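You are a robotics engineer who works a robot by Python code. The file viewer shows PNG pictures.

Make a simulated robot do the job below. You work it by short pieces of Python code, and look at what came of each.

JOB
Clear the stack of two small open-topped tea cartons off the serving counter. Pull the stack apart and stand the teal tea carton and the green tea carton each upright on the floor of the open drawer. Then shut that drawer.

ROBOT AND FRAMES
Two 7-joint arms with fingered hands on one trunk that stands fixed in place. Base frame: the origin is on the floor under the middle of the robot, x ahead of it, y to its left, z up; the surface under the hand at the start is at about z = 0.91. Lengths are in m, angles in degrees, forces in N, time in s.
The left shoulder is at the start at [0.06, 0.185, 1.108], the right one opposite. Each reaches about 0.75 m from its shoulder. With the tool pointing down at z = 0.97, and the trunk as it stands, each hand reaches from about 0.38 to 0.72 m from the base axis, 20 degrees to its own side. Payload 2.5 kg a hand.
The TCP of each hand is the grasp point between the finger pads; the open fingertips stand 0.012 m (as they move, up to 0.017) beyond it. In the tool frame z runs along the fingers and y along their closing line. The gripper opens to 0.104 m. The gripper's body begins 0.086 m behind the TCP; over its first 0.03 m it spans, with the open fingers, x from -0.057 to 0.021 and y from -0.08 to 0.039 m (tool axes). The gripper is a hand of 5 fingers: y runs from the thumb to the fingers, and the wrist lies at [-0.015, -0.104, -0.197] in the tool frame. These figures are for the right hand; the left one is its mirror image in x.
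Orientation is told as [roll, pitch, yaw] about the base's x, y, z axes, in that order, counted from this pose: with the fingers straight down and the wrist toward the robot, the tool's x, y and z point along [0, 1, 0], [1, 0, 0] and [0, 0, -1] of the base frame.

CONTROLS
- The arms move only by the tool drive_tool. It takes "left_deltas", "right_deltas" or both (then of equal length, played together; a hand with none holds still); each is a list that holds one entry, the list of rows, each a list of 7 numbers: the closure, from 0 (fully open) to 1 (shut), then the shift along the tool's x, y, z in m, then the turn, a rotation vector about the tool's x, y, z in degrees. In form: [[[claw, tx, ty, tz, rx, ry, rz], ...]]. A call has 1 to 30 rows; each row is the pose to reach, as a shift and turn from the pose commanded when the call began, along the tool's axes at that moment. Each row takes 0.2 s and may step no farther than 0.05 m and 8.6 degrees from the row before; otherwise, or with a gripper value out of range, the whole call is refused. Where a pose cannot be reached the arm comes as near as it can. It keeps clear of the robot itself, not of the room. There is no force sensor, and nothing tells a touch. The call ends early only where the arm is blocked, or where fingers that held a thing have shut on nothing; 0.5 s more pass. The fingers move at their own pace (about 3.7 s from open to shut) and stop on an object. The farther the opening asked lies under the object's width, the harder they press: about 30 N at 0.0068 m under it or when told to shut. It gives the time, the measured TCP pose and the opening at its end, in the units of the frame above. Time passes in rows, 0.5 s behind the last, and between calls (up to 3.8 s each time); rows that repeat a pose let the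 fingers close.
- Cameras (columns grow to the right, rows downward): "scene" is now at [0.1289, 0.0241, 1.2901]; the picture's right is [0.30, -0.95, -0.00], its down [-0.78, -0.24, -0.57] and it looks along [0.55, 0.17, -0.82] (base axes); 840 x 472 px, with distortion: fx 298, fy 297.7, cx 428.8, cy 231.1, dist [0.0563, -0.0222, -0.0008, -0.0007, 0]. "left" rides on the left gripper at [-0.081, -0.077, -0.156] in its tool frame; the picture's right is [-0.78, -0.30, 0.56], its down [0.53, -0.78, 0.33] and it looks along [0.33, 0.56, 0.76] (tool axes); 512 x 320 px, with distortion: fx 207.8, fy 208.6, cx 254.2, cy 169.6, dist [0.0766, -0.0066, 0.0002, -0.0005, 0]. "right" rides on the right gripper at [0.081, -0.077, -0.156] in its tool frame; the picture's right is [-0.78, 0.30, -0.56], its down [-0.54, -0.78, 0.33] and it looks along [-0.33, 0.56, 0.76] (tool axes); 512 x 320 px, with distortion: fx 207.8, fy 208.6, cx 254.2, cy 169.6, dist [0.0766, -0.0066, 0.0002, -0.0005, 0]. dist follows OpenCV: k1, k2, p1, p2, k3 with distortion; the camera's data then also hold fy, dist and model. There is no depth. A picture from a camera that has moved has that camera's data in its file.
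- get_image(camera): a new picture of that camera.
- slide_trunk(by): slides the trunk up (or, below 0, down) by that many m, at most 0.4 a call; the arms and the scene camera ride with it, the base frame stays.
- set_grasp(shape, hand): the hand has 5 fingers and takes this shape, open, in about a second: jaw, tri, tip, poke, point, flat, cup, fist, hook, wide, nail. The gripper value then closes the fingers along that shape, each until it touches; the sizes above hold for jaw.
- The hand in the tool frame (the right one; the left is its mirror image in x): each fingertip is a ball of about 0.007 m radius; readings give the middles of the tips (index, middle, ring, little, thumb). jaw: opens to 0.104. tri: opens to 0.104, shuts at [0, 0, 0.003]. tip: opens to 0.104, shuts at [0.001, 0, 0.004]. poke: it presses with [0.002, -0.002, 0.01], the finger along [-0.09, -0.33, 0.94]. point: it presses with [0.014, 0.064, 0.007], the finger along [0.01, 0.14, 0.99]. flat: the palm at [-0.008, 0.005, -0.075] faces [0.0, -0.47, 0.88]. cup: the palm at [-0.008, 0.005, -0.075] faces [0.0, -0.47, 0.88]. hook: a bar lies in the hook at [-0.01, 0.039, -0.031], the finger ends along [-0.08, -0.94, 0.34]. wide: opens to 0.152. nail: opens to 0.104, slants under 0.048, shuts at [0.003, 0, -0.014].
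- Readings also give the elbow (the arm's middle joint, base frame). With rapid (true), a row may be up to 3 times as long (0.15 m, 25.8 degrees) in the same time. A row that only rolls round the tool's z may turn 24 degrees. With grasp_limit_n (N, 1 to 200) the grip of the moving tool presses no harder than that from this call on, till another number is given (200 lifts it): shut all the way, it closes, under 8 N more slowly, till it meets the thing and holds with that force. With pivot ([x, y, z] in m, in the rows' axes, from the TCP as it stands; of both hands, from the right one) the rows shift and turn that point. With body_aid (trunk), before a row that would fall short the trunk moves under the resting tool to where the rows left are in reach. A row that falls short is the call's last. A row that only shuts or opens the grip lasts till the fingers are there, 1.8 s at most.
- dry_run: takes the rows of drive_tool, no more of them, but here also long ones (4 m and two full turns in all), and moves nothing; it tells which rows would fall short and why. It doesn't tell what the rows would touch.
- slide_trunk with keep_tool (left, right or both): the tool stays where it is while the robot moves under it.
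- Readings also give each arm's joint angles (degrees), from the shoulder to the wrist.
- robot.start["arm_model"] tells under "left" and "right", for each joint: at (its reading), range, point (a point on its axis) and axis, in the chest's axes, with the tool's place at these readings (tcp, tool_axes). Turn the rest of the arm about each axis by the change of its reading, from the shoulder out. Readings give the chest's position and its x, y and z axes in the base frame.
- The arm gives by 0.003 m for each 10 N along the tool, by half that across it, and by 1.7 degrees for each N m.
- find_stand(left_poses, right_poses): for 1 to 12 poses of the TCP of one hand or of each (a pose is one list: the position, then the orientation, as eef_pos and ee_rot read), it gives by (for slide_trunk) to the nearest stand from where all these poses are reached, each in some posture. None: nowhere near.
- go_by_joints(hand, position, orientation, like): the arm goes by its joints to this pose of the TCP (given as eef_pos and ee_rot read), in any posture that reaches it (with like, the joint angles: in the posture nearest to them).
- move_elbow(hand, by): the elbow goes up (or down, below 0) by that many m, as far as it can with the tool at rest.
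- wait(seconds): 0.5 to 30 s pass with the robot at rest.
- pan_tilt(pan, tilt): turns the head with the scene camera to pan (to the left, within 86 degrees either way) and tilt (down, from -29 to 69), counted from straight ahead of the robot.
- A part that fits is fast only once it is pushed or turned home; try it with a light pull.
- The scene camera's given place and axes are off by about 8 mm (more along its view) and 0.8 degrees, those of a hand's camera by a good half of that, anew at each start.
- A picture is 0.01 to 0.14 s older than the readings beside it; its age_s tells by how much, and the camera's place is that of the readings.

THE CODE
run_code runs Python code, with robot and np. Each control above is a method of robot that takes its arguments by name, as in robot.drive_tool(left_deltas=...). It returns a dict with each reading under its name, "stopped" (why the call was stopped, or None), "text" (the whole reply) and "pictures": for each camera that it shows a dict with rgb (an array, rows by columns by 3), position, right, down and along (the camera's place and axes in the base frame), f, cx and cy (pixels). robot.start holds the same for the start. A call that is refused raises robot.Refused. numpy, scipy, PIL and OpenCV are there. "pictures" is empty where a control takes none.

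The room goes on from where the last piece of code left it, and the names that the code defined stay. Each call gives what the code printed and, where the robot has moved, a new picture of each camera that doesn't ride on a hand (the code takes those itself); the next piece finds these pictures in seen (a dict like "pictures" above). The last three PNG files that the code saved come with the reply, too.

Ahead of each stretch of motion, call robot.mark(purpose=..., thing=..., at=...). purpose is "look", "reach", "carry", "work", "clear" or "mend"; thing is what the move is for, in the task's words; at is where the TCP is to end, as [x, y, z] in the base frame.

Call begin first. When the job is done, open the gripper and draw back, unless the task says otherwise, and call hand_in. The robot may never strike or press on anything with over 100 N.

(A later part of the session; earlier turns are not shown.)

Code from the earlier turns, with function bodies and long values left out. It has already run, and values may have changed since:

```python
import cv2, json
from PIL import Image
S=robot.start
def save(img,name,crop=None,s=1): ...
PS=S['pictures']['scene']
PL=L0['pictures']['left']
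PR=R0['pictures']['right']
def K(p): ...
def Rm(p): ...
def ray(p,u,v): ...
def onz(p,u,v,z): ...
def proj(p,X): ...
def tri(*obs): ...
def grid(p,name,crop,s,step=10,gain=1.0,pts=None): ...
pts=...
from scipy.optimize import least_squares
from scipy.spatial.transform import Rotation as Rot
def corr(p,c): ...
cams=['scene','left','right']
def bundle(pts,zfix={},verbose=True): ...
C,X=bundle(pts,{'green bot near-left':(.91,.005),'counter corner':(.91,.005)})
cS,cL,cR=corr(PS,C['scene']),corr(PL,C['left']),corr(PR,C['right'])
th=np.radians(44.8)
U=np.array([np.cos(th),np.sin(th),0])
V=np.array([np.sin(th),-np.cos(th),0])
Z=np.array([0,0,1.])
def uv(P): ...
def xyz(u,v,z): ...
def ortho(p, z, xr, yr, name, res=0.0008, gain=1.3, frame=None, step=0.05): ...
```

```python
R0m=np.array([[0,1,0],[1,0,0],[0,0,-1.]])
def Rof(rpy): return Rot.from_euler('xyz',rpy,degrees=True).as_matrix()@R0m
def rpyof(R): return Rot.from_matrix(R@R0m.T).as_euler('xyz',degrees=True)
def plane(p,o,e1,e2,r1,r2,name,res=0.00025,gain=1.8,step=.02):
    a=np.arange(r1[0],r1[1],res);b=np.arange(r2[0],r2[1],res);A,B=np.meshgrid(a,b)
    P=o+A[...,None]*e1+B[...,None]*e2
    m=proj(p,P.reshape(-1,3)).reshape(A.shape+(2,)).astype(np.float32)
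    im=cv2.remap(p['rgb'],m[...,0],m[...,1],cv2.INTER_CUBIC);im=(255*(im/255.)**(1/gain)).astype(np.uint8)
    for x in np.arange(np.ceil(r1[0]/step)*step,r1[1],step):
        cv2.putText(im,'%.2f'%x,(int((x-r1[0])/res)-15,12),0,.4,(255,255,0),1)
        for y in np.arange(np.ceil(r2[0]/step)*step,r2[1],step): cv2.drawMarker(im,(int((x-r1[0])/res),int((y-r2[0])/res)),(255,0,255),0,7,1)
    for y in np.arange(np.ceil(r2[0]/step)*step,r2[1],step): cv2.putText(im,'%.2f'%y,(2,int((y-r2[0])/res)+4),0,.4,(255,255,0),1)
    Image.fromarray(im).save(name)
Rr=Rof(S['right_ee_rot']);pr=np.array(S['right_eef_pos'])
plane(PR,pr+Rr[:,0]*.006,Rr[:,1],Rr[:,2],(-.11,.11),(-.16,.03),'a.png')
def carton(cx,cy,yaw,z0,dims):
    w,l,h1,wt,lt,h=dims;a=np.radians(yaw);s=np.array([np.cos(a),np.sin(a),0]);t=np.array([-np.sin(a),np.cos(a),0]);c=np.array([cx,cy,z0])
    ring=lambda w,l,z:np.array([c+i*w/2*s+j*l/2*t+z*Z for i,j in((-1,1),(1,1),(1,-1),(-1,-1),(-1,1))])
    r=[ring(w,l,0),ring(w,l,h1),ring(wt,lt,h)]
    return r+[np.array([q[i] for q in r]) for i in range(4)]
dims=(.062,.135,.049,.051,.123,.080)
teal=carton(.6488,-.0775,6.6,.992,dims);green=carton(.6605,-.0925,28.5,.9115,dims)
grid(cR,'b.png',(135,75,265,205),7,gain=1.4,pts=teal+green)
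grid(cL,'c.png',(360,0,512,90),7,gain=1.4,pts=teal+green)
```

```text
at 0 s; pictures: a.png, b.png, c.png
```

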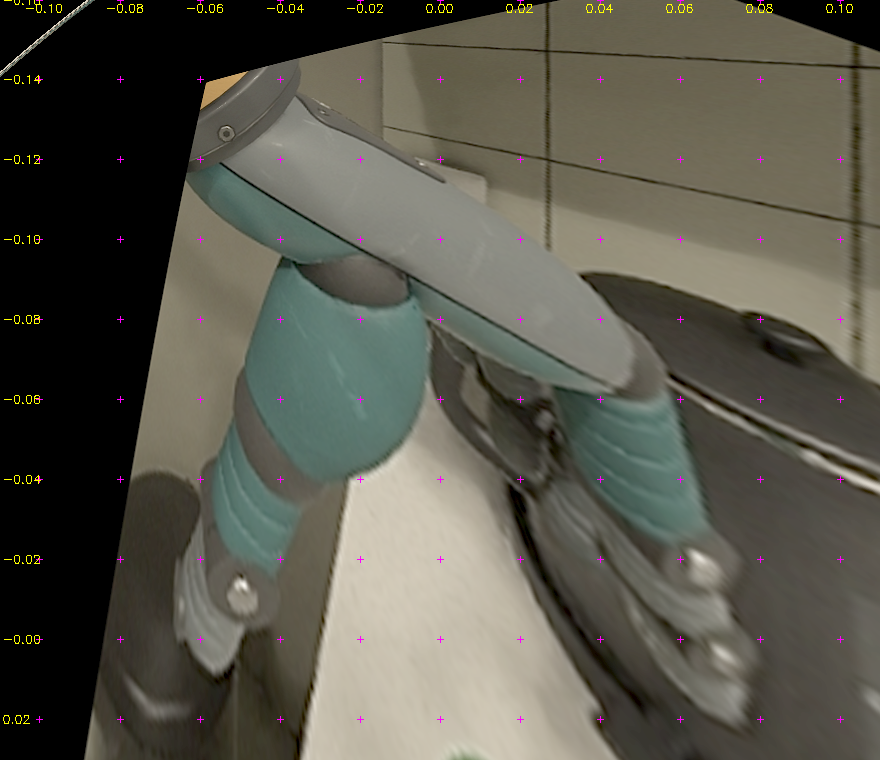

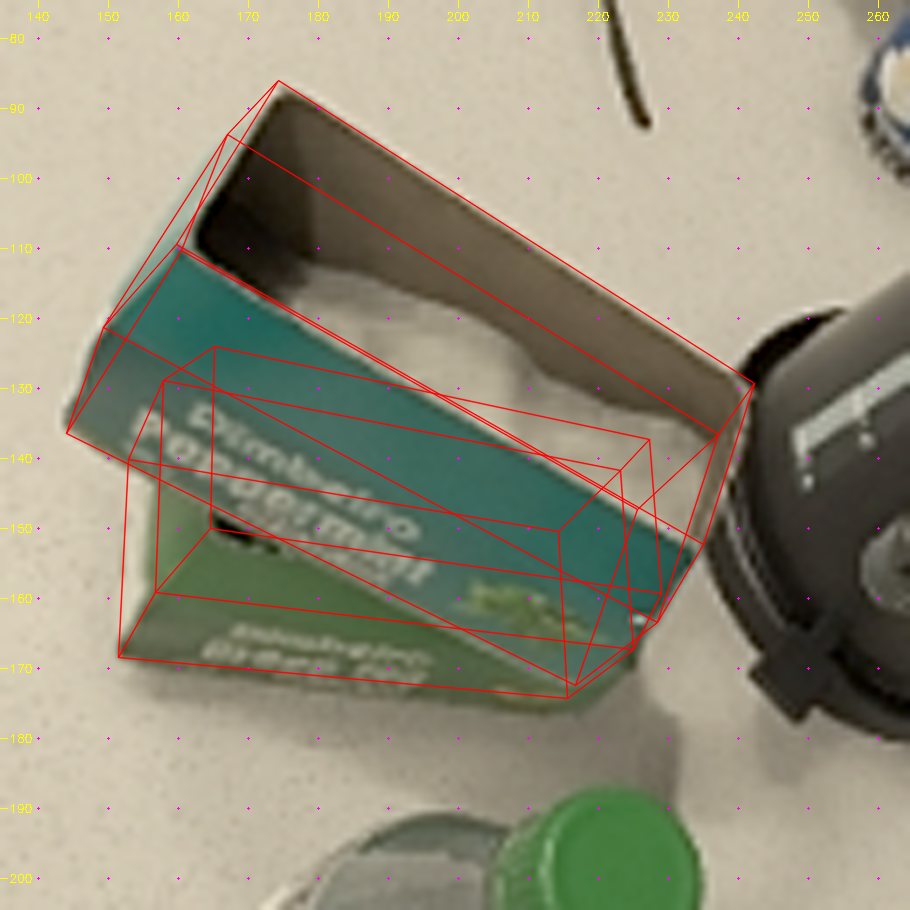

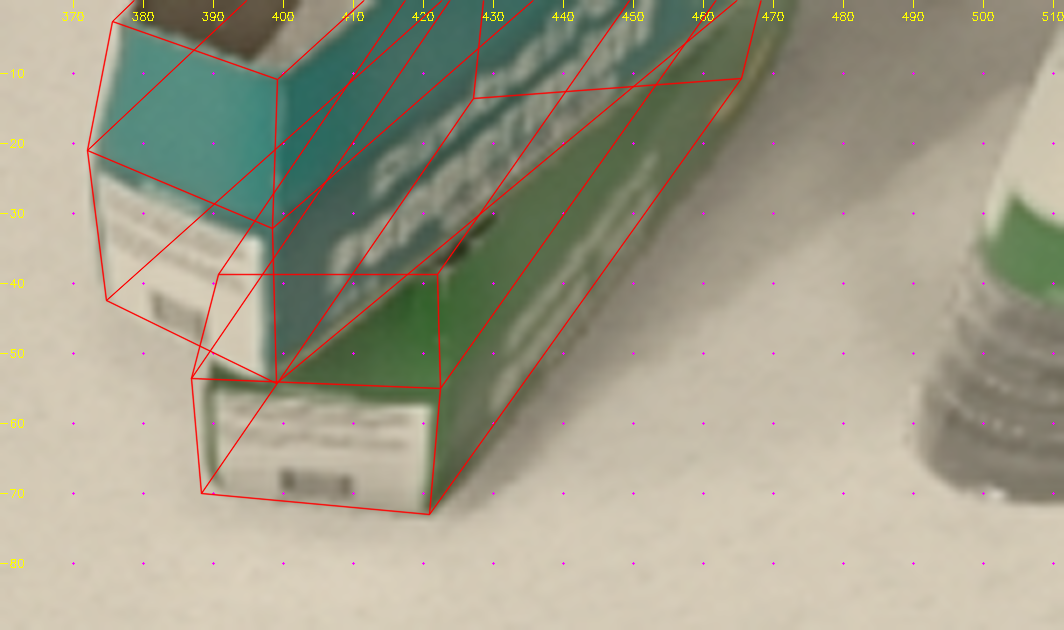

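```python
AM=S['arm_model'];last=S
def fk(hand,q,chest=None):
    m=AM[hand];P=np.array(m['point']);A=np.array(m['axis']);t=np.array(m['tcp']);T=np.array(m['tool_axes']).T
    P=P.copy();A=A.copy()
    for i in range(7):
        R=Rot.from_rotvec(A[i]/np.linalg.norm(A[i])*np.radians(q[i]-m['at'][i])).as_matrix();o=P[i].copy()
        P[i+1:]=(P[i+1:]-o)@R.T+o;A[i+1:]=A[i+1:]@R.T;t=R@(t-o)+o;T=R@T
    c=np.array(last['chest position'] if chest is None else chest)
    return t+c,T,P+c
def pose(hand): return np.array(last[hand+'_eef_pos']),Rof(last[hand+'_ee_rot'])
def rows_of(p0,R0,seq):
    return [[float(g)]+list(map(float,R0.T@(p-p0)))+list(map(float,Rot.from_matrix(R0.T@R).as_rotvec(degrees=True))) for g,p,R in seq]
def grasp(c,yaw,z,roll,off):
    a=np.radians(yaw);t=np.array([-np.sin(a),np.cos(a),0]);return np.array([c[0],c[1],z])+off*t,Rof([roll,0,yaw])
cap=np.array([.5256,-.1382,1.12])
for nm,c,yaw,z in(('teal',(.648,-.0775),6.6,1.041),('green',(.657,-.095),26.5,.96)):
  for roll in(-20,-25,-30,-35,-40,-45):
    p,R=grasp(c,yaw,z,roll,.012);w=p+R@[.015,-.104,-.197];cam=p+R@[-.081,-.077,-.156]
    d=robot.dry_run(left_deltas=[rows_of(*pose('left'),[(0,p+[0,0,.1],R),(0,p,R)])])
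    print(nm,roll,'wrist',w,'reach %.3f'%np.linalg.norm(w-[.06,.185,1.108]),'cam',cam,'dcap %.3f %.3f'%(np.linalg.norm((cam-cap)[:2]),np.linalg.norm((w-cap)[:2])),d['text'])
print(d)
```

```text
teal -20 wrist [0.5339 0.0034 1.221 ] reach 0.520 cam [ 0.5727 -0.097   1.2153] dcap 0.063 0.142 left hand would fall short: row 1, 2 (row 1: joint 2 at its end (1 is at the shoulder); short by 0.23 m and 11.0 degrees; another posture of the arm reaches the last pose; with body_aid the robot looks for a place from which the rows are in reach)
left fingertips at the last pose, as now bent (base frame): [[0.704, -0.066, 1.041], [0.704, -0.05, 1.034], [0.703, -0.033, 1.032], [0.697, -0.013, 1.045], [0.588, -0.073, 1.04]]
teal -25 wrist [0.5322 0.0187 1.2132] reach 0.512 cam [ 0.571  -0.0819  1.2166] dcap 0.072 0.157 left hand would fall short: row 1, 2 (row 1: joint 2 at its end (1 is at the shoulder); short by 0.219 m and 13.0 degrees; another posture of the arm reaches the last pose; with body_aid the robot looks for a place from which the rows are in reach)
left fingertips at the last pose, as now bent (base frame): [[0.704, -0.066, 1.042], [0.704, -0.051, 1.034], [0.703, -0.034, 1.03], [0.697, -0.013, 1.041], [0.588, -0.073, 1.04]]
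teal -30 wrist [0.5305 0.0332 1.2041] reach 0.504 cam [ 0.5692 -0.0666  1.2166] dcap 0.084 0.171 left hand would fall short: row 1, 2 (row 1: joint 2 at its end (1 is at the shoulder); short by 0.207 m and 15.0 degrees; another posture of the arm reaches the last pose; with body_aid the robot looks for a place from which the rows are in reach)
left fingertips at the last pose, as now bent (base frame): [[0.704, -0.066, 1.042], [0.704, -0.052, 1.033], [0.703, -0.035, 1.028], [0.697, -0.013, 1.037], [0.588, -0.074, 1.04]]
teal -35 wrist [0.5289 0.0469 1.1938] reach 0.496 cam [ 0.5675 -0.0515  1.2152] dcap 0.096 0.185 left hand would fall short: row 1, 2 (row 1: joint 2 at its end (1 is at the shoulder); short by 0.19 m and 16.0 degrees; another posture of the arm reaches the last pose; with body_aid the robot looks for a place from which the rows are in reach)
left fingertips at the last pose, as now bent (base frame): [[0.704, -0.066, 1.043], [0.704, -0.052, 1.032], [0.703, -0.036, 1.026], [0.697, -0.013, 1.033], [0.588, -0.074, 1.04]]
teal -40 wrist [0.5274 0.0597 1.1823] reach 0.490 cam [ 0.5657 -0.0365  1.2126] dcap 0.109 0.198 left hand would fall short: row 1, 2 (row 1: joint 2 at its end (1 is at the shoulder); short by 0.18 m and 17.0 degrees; another posture of the arm reaches the last pose; with body_aid the robot looks for a place from which the rows are in reach)
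left fingertips at the last pose, as now bent (base frame): [[0.704, -0.066, 1.044], [0.704, -0.053, 1.032], [0.703, -0.038, 1.024], [0.698, -0.014, 1.029], [0.588, -0.074, 1.04]]
teal -45 wrist [0.5261 0.0714 1.1697] reach 0.484 cam [ 0.564  -0.0217  1.2086] dcap 0.123 0.210 left hand would fall short: row 1, 2 (row 1: joint 2 at its end (1 is at the shoulder); short by 0.164 m and 17.0 degrees; another posture of the arm reaches the last pose; with body_aid the robot looks for a place from which the rows are in reach)
left fingertips at the last pose, as now bent (base frame): [[0.704, -0.065, 1.044], [0.704, -0.054, 1.031], [0.703, -0.039, 1.022], [0.698, -0.016, 1.025], [0.588, -0.074, 1.04]]
green -20 wrist [ 0.5222 -0.0578  1.14  ] reach 0.523 cam [ 0.5929 -0.139   1.1343] dcap 0.067 0.081 left hand would fall short: row 1, 2 (row 1: joint 2 at its end (1 is at the shoulder); short by 0.25 m and 17.0 degrees; another posture of the arm reaches the last pose; with body_aid the robot looks for a place from which the rows are in reach)
left fingertips at the last pose, as now bent (base frame): [[0.706, -0.065, 0.96], [0.7, -0.05, 0.954], [0.693, -0.034, 0.951], [0.681, -0.017, 0.964], [0.599, -0.111, 0.959]]
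green -25 wrist [ 0.5154 -0.044   1.1322] reach 0.510 cam [ 0.5861 -0.1253  1.1356] dcap 0.062 0.095 left hand would fall short: row 1, 2 (row 1: joint 2 at its end (1 is at the shoulder); short by 0.238 m and 18.0 degrees; another posture of the arm reaches the last pose; with body_aid the robot looks for a place from which the rows are in reach)
left fingertips at the last pose, as now bent (base frame): [[0.706, -0.065, 0.961], [0.7, -0.051, 0.953], [0.694, -0.035, 0.949], [0.681, -0.017, 0.96], [0.599, -0.112, 0.959]]
green -30 wrist [ 0.5088 -0.0309  1.1231] reach 0.498 cam [ 0.5792 -0.1116  1.1356] dcap 0.060 0.109 left hand would fall short: row 1, 2 (row 1: joint 2 at its end (1 is at the shoulder); short by 0.224 m and 19.0 degrees; another posture of the arm reaches the last pose; with body_aid the robot looks for a place from which the rows are in reach)
left fingertips at the last pose, as now bent (base frame): [[0.706, -0.065, 0.961], [0.701, -0.051, 0.952], [0.694, -0.036, 0.947], [0.681, -0.017, 0.956], [0.599, -0.112, 0.959]]
green -35 wrist [ 0.5027 -0.0185  1.1128] reach 0.487 cam [ 0.5724 -0.0979  1.1342] dcap 0.062 0.122 left hand would fall short: row 1, 2 (row 1: joint 2 at its end (1 is at the shoulder); short by 0.209 m and 19.0 degrees; another posture of the arm reaches the last pose; with body_aid the robot looks for a place from which the rows are in reach)
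left fingertips at the last pose, as now bent (base frame): [[0.706, -0.065, 0.962], [0.701, -0.052, 0.951], [0.695, -0.037, 0.945], [0.682, -0.018, 0.952], [0.599, -0.112, 0.959]]
green -40 wrist [ 0.4969 -0.0071  1.1013] reach 0.477 cam [ 0.5657 -0.0844  1.1316] dcap 0.067 0.134 left hand would fall short: row 1, 2 (row 1: joint 2 at its end (1 is at the shoulder); short by 0.193 m and 20.0 degrees; another posture of the arm reaches the last pose; with body_aid the robot looks for a place from which the rows are in reach)
left fingertips at the last pose, as now bent (base frame): [[0.706, -0.064, 0.963], [0.701, -0.053, 0.951], [0.695, -0.038, 0.943], [0.682, -0.019, 0.948], [0.599, -0.112, 0.959]]
green -45 wrist [0.4917 0.0035 1.0887] reach 0.469 cam [ 0.5591 -0.0712  1.1276] dcap 0.075 0.146 left hand would fall short: row 1, 2 (row 1: joint 2 at its end (1 is at the shoulder); short by 0.176 m and 20.0 degrees; another posture of the arm reaches the last pose; with body_aid the robot looks for a place from which the rows are in reach)
left fingertips at the last pose, as now bent (base frame): [[0.706, -0.064, 0.963], [0.702, -0.054, 0.95], [0.696, -0.04, 0.941], [0.683, -0.02, 0.944], [0.599, -0.112, 0.959]]
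{'stopped': None, 'text': 'left hand would fall short: row 1, 2 (row 1: joint 2 at its end (1 is at the shoulder); short by 0.176 m and 20.0 degrees; another posture of the arm reaches the last pose; with body_aid the robot looks for a place from which the rows are in reach)\nleft fingertips at the last pose, as now bent (base frame): [[0.706, -0.064, 0.963], [0.702, -0.054, 0.95], [0.696, -0.04, 0.941], [0.683, -0.02, 0.944], [0.599, -0.112, 0.959]]', 'left hand would fall short': 'row 1, 2 (row 1: joint 2 at its end (1 is at the shoulder); short by 0.176 m and 20.0 degrees; another posture of the arm reaches the last pose; with body_aid the robot looks for a place from which the rows are in reach)', 'left fingertips at the last pose, as now bent (base frame)': [[0.706, -0.064, 0.963], [0.702, -0.054, 0.95], [0.696, -0.04, 0.941], [0.683, -0.02, 0.944], [0.599, -0.112, 0.959]], 'pictures': {}}
at 0 s; pictures: scene
```

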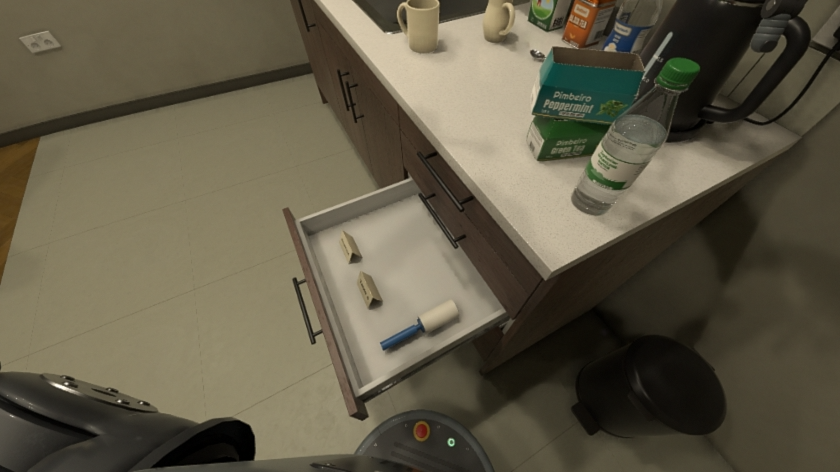

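```python
def rodr(a,t):
    Kx=np.array([[0,-a[2],a[1]],[a[2],0,-a[0]],[-a[1],a[0],0]]);return np.eye(3)+np.sin(t)*Kx+(1-np.cos(t))*Kx@Kx
_M={h:(np.array(AM[h]['point']),np.array([np.array(a)/np.linalg.norm(a) for a in AM[h]['axis']]),np.array(AM[h]['tcp']),np.array(AM[h]['tool_axes']).T,np.array(AM[h]['at']),np.array(AM[h]['range'])) for h in AM}
def fk(hand,q,chest=None,jac=False):
    P0,A0,t0,T0,at,_=_M[hand];R=np.eye(3);d=np.zeros(3);P=[];A=[]
    for i in range(7):
        P.append(R@P0[i]+d);A.append(R@A0[i]);Ri=rodr(A0[i],np.radians(q[i]-at[i]));d=d+R@(P0[i]-Ri@P0[i]);R=R@Ri
    c=np.array(last['chest position'] if chest is None else chest);t=R@t0+d;P=np.array(P);A=np.array(A)
    if jac: return t+c,R@T0,P+c,np.vstack([np.cross(A,t-P).T,A.T])
    return t+c,R@T0,P+c
def ik(hand,p,R,q0,chest=None,it=80,cen=0.0):
    q=np.array(q0,float);rg=_M[hand][5]
    for k in range(it):
        t,T,P,J=fk(hand,q,chest,True);e=np.r_[p-t,.3*Rot.from_matrix(R@T.T).as_rotvec()];J[3:]*=.3
        if np.linalg.norm(e)<3e-4 and (cen==0 or k>it-10): break
        Ji=J.T@np.linalg.inv(J@J.T+1e-4*np.eye(6));dq=Ji@e
        if cen and k<it-12: dq+=(np.eye(7)-Ji@J)@(-cen*((q-rg.mean(1))/(rg[:,1]-rg[:,0])*2)**3)
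        dq*=min(1,.3/max(abs(dq).max(),1e-9));q=np.clip(q+np.degrees(dq),rg[:,0]+2,rg[:,1]-2)
    return q,np.linalg.norm(e),P
rng=np.random.default_rng(0)
def fam(hand,p,R,chest=None,n=25):
    rg=_M[hand][5];out=[]
    for i in range(n):
        q,e,P=ik(hand,p,R,rng.uniform(rg[:,0],rg[:,1]),chest,it=150,cen=.2)
        if e<1e-3 and not any(abs(q-o[0]).max()<20 for o in out): out.append((q,P[3]))
    for q,el in out: print('   ',q.round(0),'elbow',el.round(3))
for dz in (0,-.12):
  ch=np.array([.003,0,1.108+dz]);print('trunk',dz)
  for nm,(p,R) in dict(teal=grasp((.648,-.0775),6.6,1.041,-35,.012),green=grasp((.657,-.095),26.5,.96,-40,.012),over=(xyz(.55,.2,.95),Rof([-35,0,45])),far=(xyz(.6,.21,.52),Rof([-35,0,45])),near=(xyz(.46,.21,.52),Rof([-40,0,45]))).items():
    print(nm,p);fam('left',p,R,ch)
```

```text
trunk 0
teal [ 0.6466 -0.0656  1.041 ]
    [  99.    7.  -88.   48.  -96.   51. -117.] elbow [0.326 0.198 1.153]
    [ 88.   4. -59.  48.  60. -62.  58.] elbow [0.33  0.185 1.11 ]
green [ 0.6516 -0.0843  0.96  ]
    [  94.    4.  -99.   59. -125.   48.  -67.] elbow [0.33  0.186 1.123]
    [ 73.   0. -58.  59.  27. -63.  92.] elbow [0.321 0.168 1.04 ]
over [0.5312 0.2456 0.95  ]
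    [ 41.  54. -28. 114.  36. -81.  92.] elbow [0.182 0.397 0.994]
    [  74.   68.  -72.  114. -135.   67.  -71.] elbow [0.176 0.427 1.081]
    [132. -21. 144. 114. 133.  39. 118.] elbow [0.26  0.099 1.268]
    [ -43.  126.   28.  114. -132.   42.  -42.] elbow [0.186 0.397 1.219]
far [0.5737 0.2738 0.52  ]
near [0.4744 0.1751 0.52  ]
    [ 14. -10.  38.  38.  91. -13. -69.] elbow [0.139 0.15  0.852]
    [10.  1.  2. 38. 18.  4. 38.] elbow [0.126 0.189 0.846]
    [  10.    3.   -3.   38. -137.   -5. -162.] elbow [0.126 0.196 0.846]
    [10.  4. -7. 38. 57.  6.  8.] elbow [0.126 0.201 0.846]
trunk -0.12
teal [ 0.6466 -0.0656  1.041 ]
green [ 0.6516 -0.0843  0.96  ]
    [ 106.    2.  -95.   51. -109.   56.  -81.] elbow [0.319 0.173 1.064]
    [ 92.  -1. -62.  51.  44. -69.  90.] elbow [0.328 0.162 1.008]
over [0.5312 0.2456 0.95  ]
    [-29. 125.  37. 109.  77. -52. 111.] elbow [0.154 0.398 1.125]
    [ 100.   65.  -77.  109. -117.   78.  -79.] elbow [0.189 0.42  1.015]
    [ 87.  63. -61. 109.  59. -84.  98.] elbow [0.199 0.416 0.991]
    [ -25.  129.   30.  109. -100.   47.  -67.] elbow [0.15  0.387 1.143]
far [0.5737 0.2738 0.52  ]
    [ 21.  21. -14.  55.  13. -26.  64.] elbow [0.171 0.276 0.759]
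    [  69.   31. -140.   55.  -12.  -25. -162.] elbow [0.275 0.313 0.888]
near [0.4744 0.1751 0.52  ]
    [ -5.  12. -10.  87. -11. -31.  82.] elbow [0.057 0.237 0.723]
    [ 14.  39. -55.  87. 158.  42. -43.] elbow [0.124 0.341 0.777]
    [  63.   36. -132.   87.  -15.  -56. -170.] elbow [0.256 0.332 0.875]
at 0 s; pictures: none, as the robot has not moved
```

```python
robot.mark(purpose='look',thing='stack of tea cartons',at=list(S['left_eef_pos']))
last=robot.pan_tilt(pan=12,tilt=42)
print(last['text'])
def snap(cam):
    p=robot.get_image(camera=cam)['pictures'][cam];p['cam']=cam;return p
PS1=snap('scene');save(PS1['rgb'],'a.png',s=2)
q0=np.array(last['left_joint angles'])
pI=np.array([.55,.10,1.14]);RI=Rof([-33,0,6.6])
qI,e,P=ik('left',pI,RI,[88,20,-59,70,60,-70,58],cen=.1);print(qI,e,P[3])
for s in np.linspace(0,1,11):
    t,T,P=fk('left',q0+(qI-q0)*s);print(t.round(3),rpyof(T).round(0),P[3].round(3))
```

```text
t: 1.1
left_eef_pos: [0.3785, 0.2517, 1.2256]
left_ee_rot: [-0.1, 0.2, 0.1]
left_gripper_width: 0.1037
left_shape: jaw
left_fingertips: [[-0.0051, 0.0581, 0.0023], [0.011, 0.0593, 0.0042], [0.0273, 0.061, 0.0005], [0.0438, 0.0566, -0.0188], [-0.0008, -0.0584, 0.0025]]
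left_joint angles: [-0.9, 131.7, 41.9, 93.8, 121.4, -84.3, 29.8]
left_elbow: [0.0756, 0.3752, 1.2968]
right_eef_pos: [0.5058, -0.1494, 1.1815]
right_ee_rot: [0.0, 0.0, 0.1]
right_gripper_width: 0.1034
right_shape: jaw
right_fingertips: [[0.0058, 0.0584, 0.0034], [-0.0102, 0.0597, 0.004], [-0.0282, 0.0592, -0.0001], [-0.0429, 0.0575, -0.0193], [0.0004, -0.0596, 0.002]]
right_joint angles: [116.7, 33.2, -69.9, 77.6, -101.8, 102.0, -138.4]
right_elbow: [0.2684, -0.3201, 1.2238]
trunk travel left (down, up): [-0.663, 0.187]
chest position: [0.0029, 0.0005, 1.1078]
chest axes: [[1.0, -0.0001, -0.0032], [0.0001, 1.0, -0.0005], [0.0032, 0.0005, 1.0]]
head pan, tilt: [12.0, 42.0]
[ 97.4029  39.3398 -59.3269  83.3432  79.5725 -79.4406  61.2672] 7.811769875123917e-12 [0.2758 0.3428 1.1472]
[0.374 0.251 1.228] [-0. -0.  0.] [0.077 0.378 1.297]
[0.371 0.316 1.229] [-10.  -4.  11.] [0.052 0.407 1.263]
[0.371 0.366 1.212] [-20.  -4.  19.] [0.04  0.43  1.221]
[0.381 0.396 1.183] [-29.  -1.  25.] [0.043 0.446 1.178]
[0.401 0.403 1.151] [-37.   2.  26.] [0.061 0.454 1.139]
[0.432 0.386 1.123] [-42.   5.  25.] [0.09  0.454 1.107]
[0.467 0.349 1.106] [-46.   8.  22.] [0.129 0.446 1.087]
[0.5   0.295 1.101] [-46.   8.  18.] [0.172 0.43  1.082]
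[0.527 0.232 1.107] [-44.   7.  14.] [0.214 0.407 1.091]
[0.543 0.165 1.122] [-40.   5.  10.] [0.25  0.377 1.114]
[0.55 0.1  1.14] [-33.  -0.   7.] [0.276 0.343 1.147]
at 1 s; pictures: scene, a.png
```

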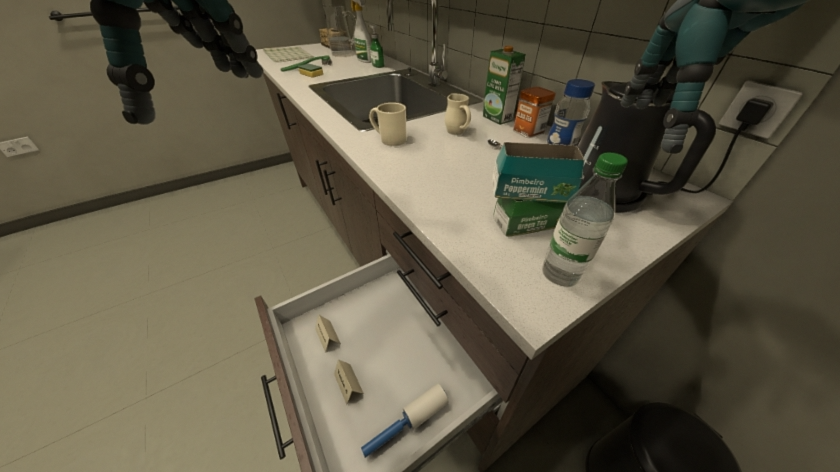

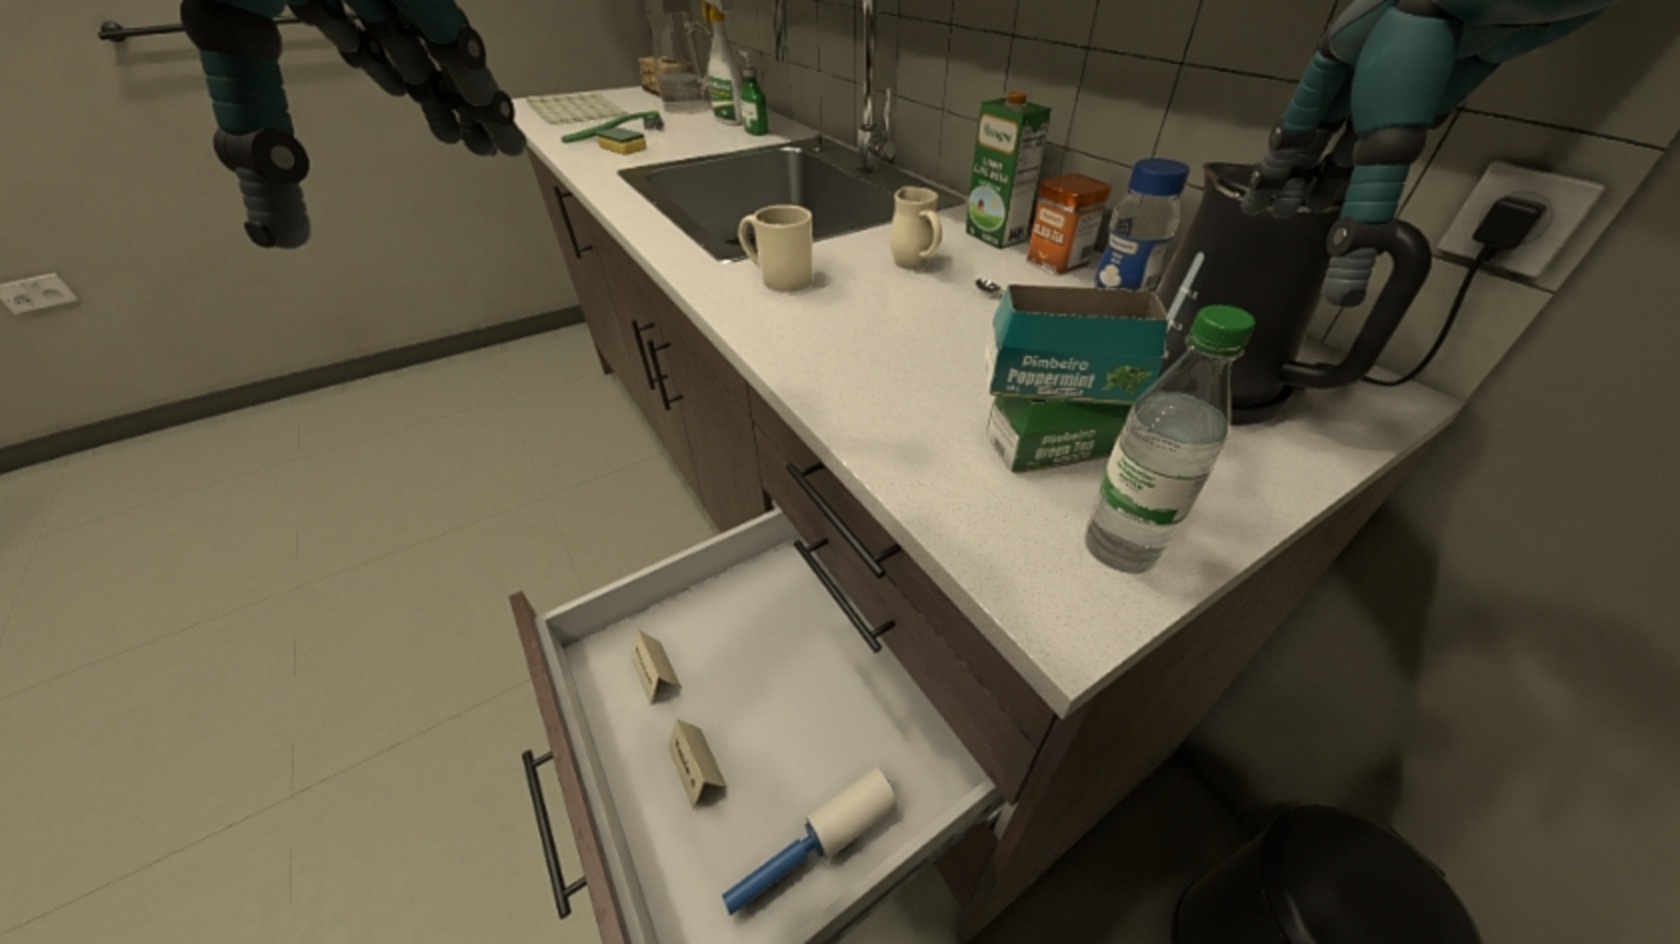

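```python
pI=np.array([.585,.085,1.135]);RI=Rof([-33,0,6.6])
qI,e,P=ik('left',pI,RI,[88,20,-59,70,60,-70,58],cen=.1);print(qI,e,P[3])
robot.mark(purpose='reach',thing='teal tea carton',at=pI.tolist())
last=robot.go_by_joints(hand='left',position=pI.tolist(),orientation=[-33,0,6.6],like=qI.tolist())
def show(r=None):
    r=r or last
    for k in ('stopped','t','left_eef_pos','left_ee_rot','left_gripper_width','left_fingertips','left_joint angles','left_elbow','right_eef_pos','right_elbow','chest position'): print(k,r.get(k))
show()
PL1=snap('left');cL1=corr(PL1,C['left'])
grid(cL1,'a.png',(0,0,512,320),3,step=20,gain=1.3,pts=teal+green)
```

```text
[ 96.6148  31.7671 -58.3909  72.2369  76.0541 -77.9259  56.436 ] 1.5730718449430854e-11 [0.2949 0.3126 1.1467]
stopped None
t 5.9
left_eef_pos [0.5853, 0.0829, 1.1354]
left_ee_rot [-33.0, -0.1, 6.3]
left_gripper_width 0.1039
left_fingertips [[-0.0051, 0.0581, 0.0023], [0.011, 0.0593, 0.0042], [0.0273, 0.061, 0.0005], [0.0438, 0.0566, -0.0188], [-0.0008, -0.0584, 0.0025]]
left_joint angles [101.5, 34.8, -67.2, 74.6, 81.9, -73.5, 58.5]
left_elbow [0.2858, 0.3225, 1.1662]
right_eef_pos [0.5061, -0.1502, 1.1819]
right_elbow [0.264, -0.315, 1.2231]
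chest position [0.0047, 0.0006, 1.1106]
at 6 s; pictures: scene, a.png
```

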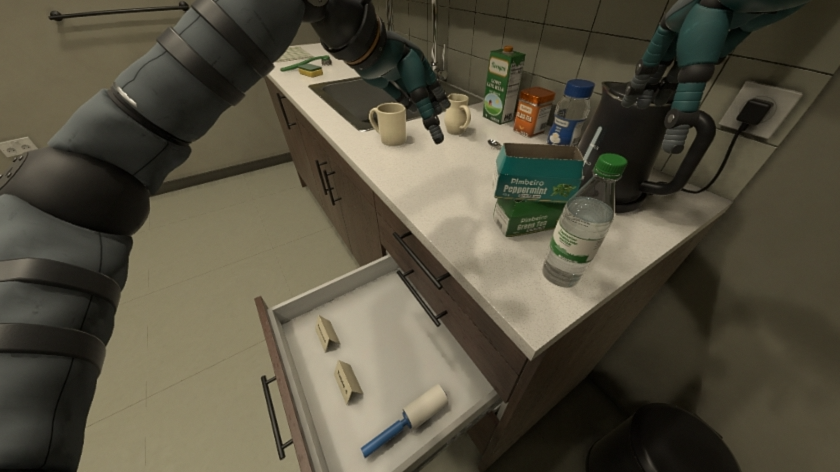

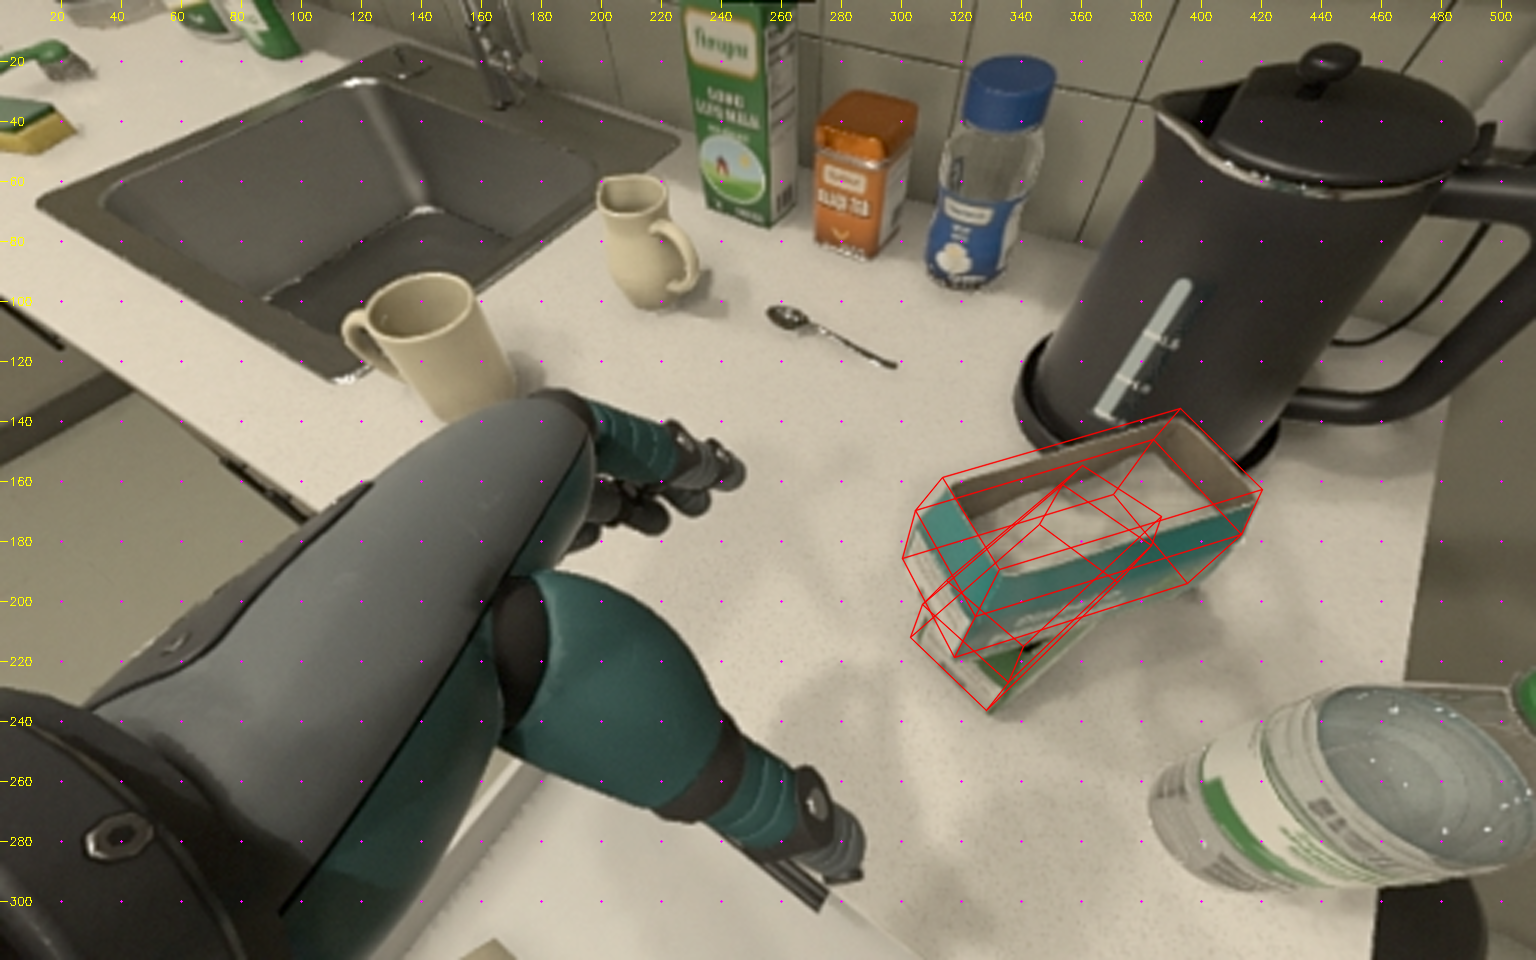

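```python
from scipy.interpolate import PchipInterpolator
def path(start,wps,n=None,v=.03,w=6.,ease=True):
    # start,wps: (g,p,R); smooth curve through them, eased at both ends
    W=[start]+list(wps);Rs=start[2]
    Y=np.array([np.r_[g,p,Rot.from_matrix(R@Rs.T).as_rotvec(degrees=True)] for g,p,R in W])
    d=np.maximum(np.maximum(np.linalg.norm(np.diff(Y[:,1:4],axis=0),axis=1)/v,np.linalg.norm(np.diff(Y[:,4:],axis=0),axis=1)/w),1e-3)
    s=np.r_[0,np.cumsum(d)];f=PchipInterpolator(s,Y)
    if n is None: n=int(np.ceil(s[-1]))+(2 if ease else 0)
    sp=np.ones(n)
    if ease and n>=4: sp[0]=sp[-1]=.35;sp[1]=sp[-2]=.7
    ss=np.cumsum(sp)/sp.sum()*s[-1]
    return [(float(np.clip(y[0],0,1)),y[1:4],Rot.from_rotvec(y[4:],degrees=True).as_matrix()@Rs) for y in f(np.minimum(ss,s[-1]))]
cmd={'left':(0.,pI,RI),'right':(0.,*pose('right'))}
def kw_of(left,right):
    kw={}
    if left: kw['left_deltas']=[rows_of(*cmd['left'][1:],left)]
    if right: kw['right_deltas']=[rows_of(*cmd['right'][1:],right)]
    return kw
def dry(left=None,right=None): print(robot.dry_run(**kw_of(left,right))['text'])
def drive(left=None,right=None,**k):
    global last
    last=robot.drive_tool(**kw_of(left,right),**k)
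    for h,sq in(('left',left),('right',right)):
        if sq:
            p,R=pose(h);e=p-sq[-1][1];print(h,'error',e,np.degrees(Rot.from_matrix(R@sq[-1][2].T).as_rotvec()).round(1))
            cmd[h]=(sq[-1][0],p,R)
    show();return last
cmd['left']=(0.,*pose('left'))
pG,RG=grasp((.647,-.0775),6.5,1.041,-33,.016)
pre=pG-RG[:,2]*.055
sl=path(cmd['left'],[(0.0,pre+[-.008,.04,.025],RG),(0.0,pre,RG)],n=10)
sr=path(cmd['right'],[(0,np.array([.475,-.21,1.2]),Rof([0,0,-7])),(0,np.array([.41,-.33,1.2]),Rof([0,0,-20]))],n=10)
print(pG,pre);dry(sl,sr)
dry(sl+[(0,pG,RG),(0,pG+[0,0,.03],RG),(0,pG+[-.05,.12,.04],RG)])
```

```text
[ 0.6452 -0.0616  1.041 ] [ 0.6418 -0.0318  1.0871]
every row is in reach
left fingertips at the last pose, as now bent (base frame): [[0.7, -0.029, 1.087], [0.7, -0.015, 1.077], [0.699, 0.001, 1.071], [0.693, 0.023, 1.079], [0.584, -0.037, 1.085]]
right fingertips at the last pose, as now bent (base frame): [[0.466, -0.345, 1.197], [0.461, -0.361, 1.196], [0.455, -0.377, 1.2], [0.448, -0.39, 1.219], [0.354, -0.31, 1.198]]
every row is in reach
left fingertips at the last pose, as now bent (base frame): [[0.653, 0.061, 1.081], [0.653, 0.075, 1.071], [0.652, 0.091, 1.065], [0.646, 0.113, 1.073], [0.536, 0.052, 1.079]]
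at 6 s; pictures: scene
```

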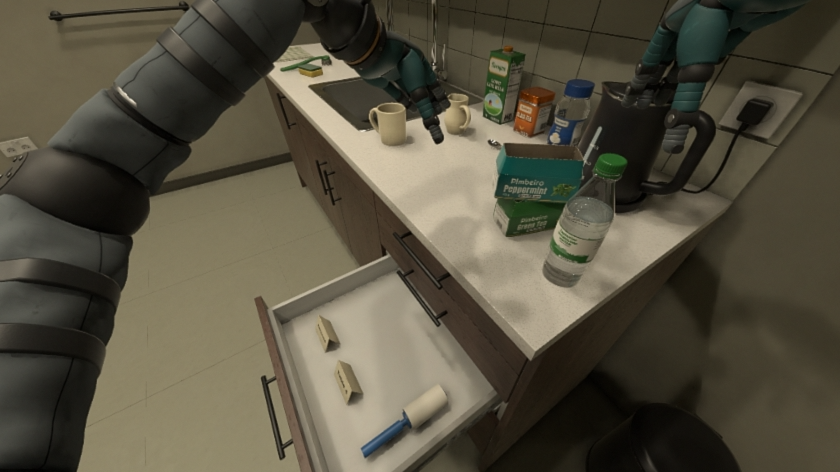

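```python
sl=path(cmd['left'],[(0.08,pre+[-.008,.04,.025],RG),(0.12,pre,RG)],n=10)
robot.mark(purpose='reach',thing='teal tea carton',at=pG.tolist())
drive(sl,sr)
PL2=snap('left');cL2=corr(PL2,C['left'])
grid(cL2,'a.png',(100,40,512,320),3,step=20,gain=1.3,pts=teal+[[pG]])
PS2=snap('scene');grid(corr(PS2,C['scene']),'b.png',(400,0,680,260),4,step=20,gain=1.5,pts=teal)
```

```text
left error [0.0001 0.002  0.0004] [0.2 0.2 0.4]
right error [-0.0011 -0.0008 -0.0006] [ 0.1 -0.  -0. ]
stopped None
t 9.0
left_eef_pos [0.6419, -0.0298, 1.0875]
left_ee_rot [-32.8, 0.2, 6.9]
left_gripper_width 0.091
left_fingertips [[-0.0055, 0.0524, 0.0039], [0.0111, 0.0532, 0.0036], [0.0272, 0.0544, 0.0], [0.0438, 0.05, -0.0161], [-0.0001, -0.0543, 0.0027]]
left_joint angles [99.0, 11.2, -71.7, 51.2, 74.9, -64.0, 59.0]
left_elbow [0.322, 0.2183, 1.1578]
right_eef_pos [0.4089, -0.3308, 1.1994]
right_elbow [0.1583, -0.4126, 1.2137]
chest position [0.0041, -0.002, 1.1088]
at 9 s; pictures: scene, a.png, b.png
```

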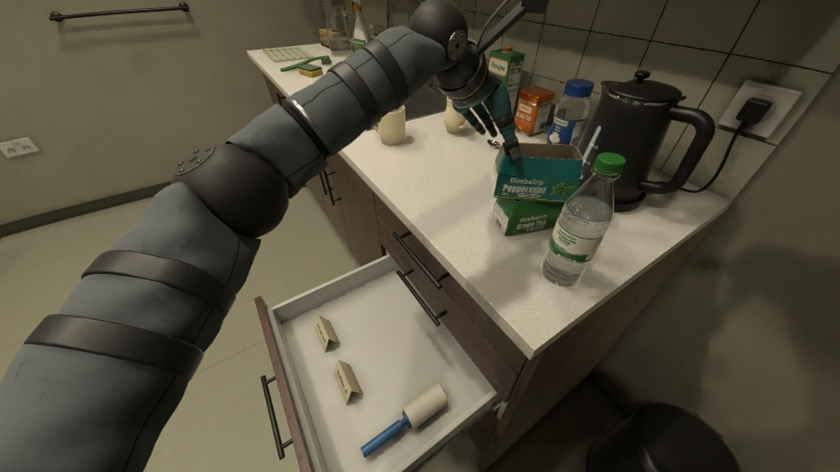

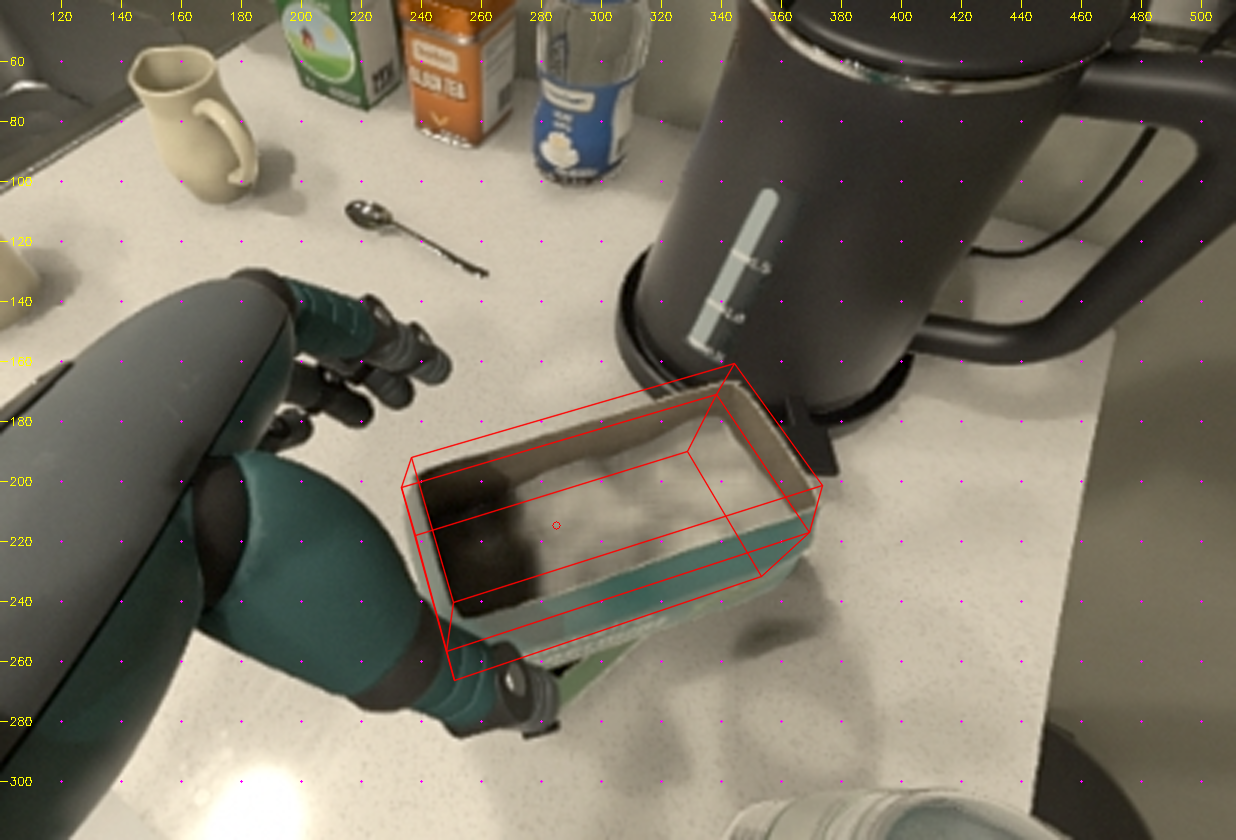

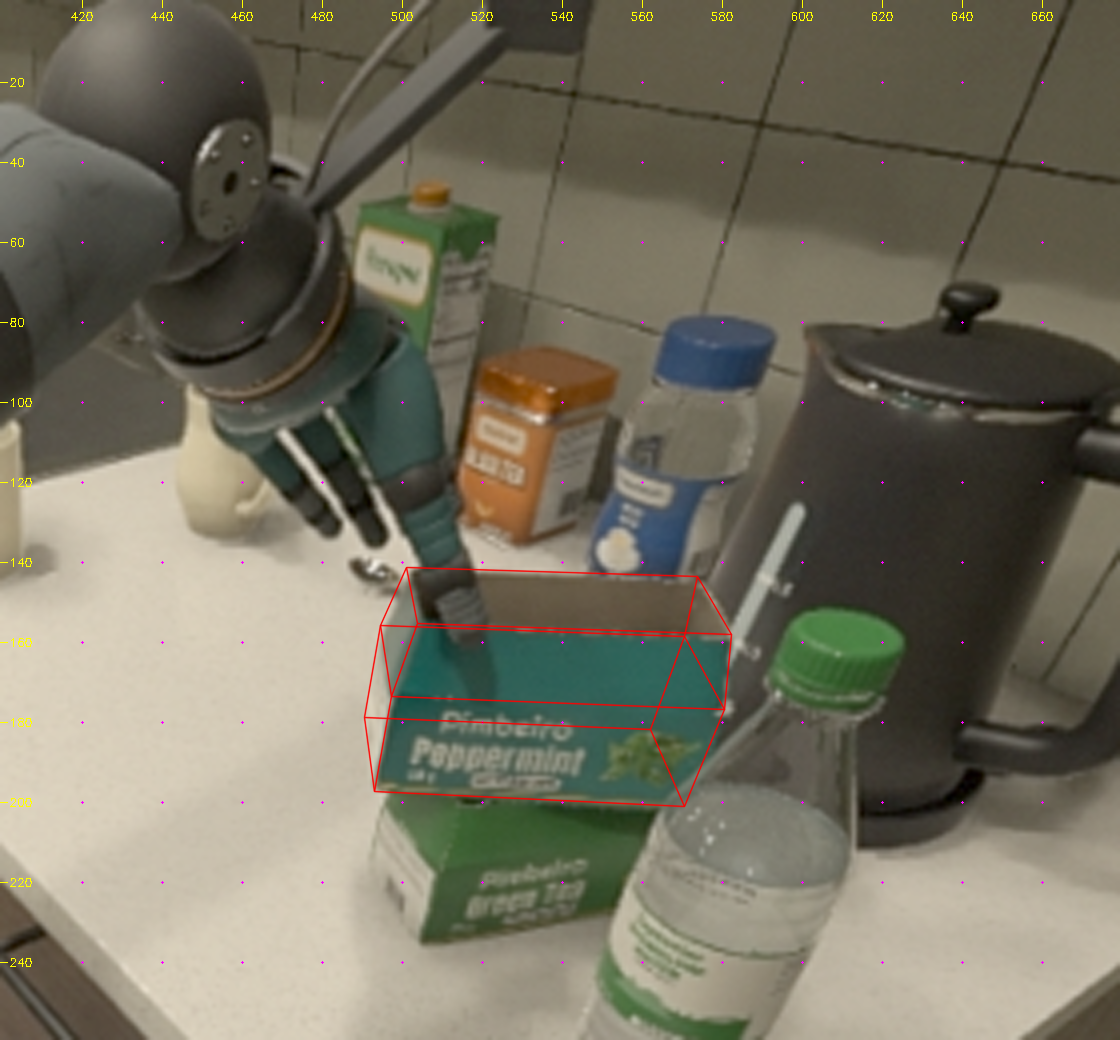

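```python
def tips(r=None):
    r=r or last;R=Rof(r['left_ee_rot']);return np.array(r['left_eef_pos'])+np.array(r['left_fingertips'])@R.T
T2=tips();r2=last
grid(cL2,'a.png',(185,130,385,295),6,step=10,gain=1.8,pts=[[t] for t in T2])
grid(cL1,'b.png',(290,125,430,245),8,step=10,gain=1.4)
print(proj(cL2,T2),proj(PL2,T2),proj(corr(PS2,C['scene']),T2))
```

```text
[[247.117  159.5566]
 [235.0297 167.3436]
 [221.755  173.2926]
 [200.7739 180.1518]
 [279.7035 267.9568]] [[247.662  161.5611]
 [235.4849 169.3163]
 [222.1242 175.2358]
 [201.0191 182.1137]
 [280.3002 271.6042]] [[512.5118 127.3248]
 [503.5306 131.7062]
 [494.2958 134.2234]
 [482.2054 132.4166]
 [517.6193 157.0422]]
at 9 s; pictures: a.png, b.png
```

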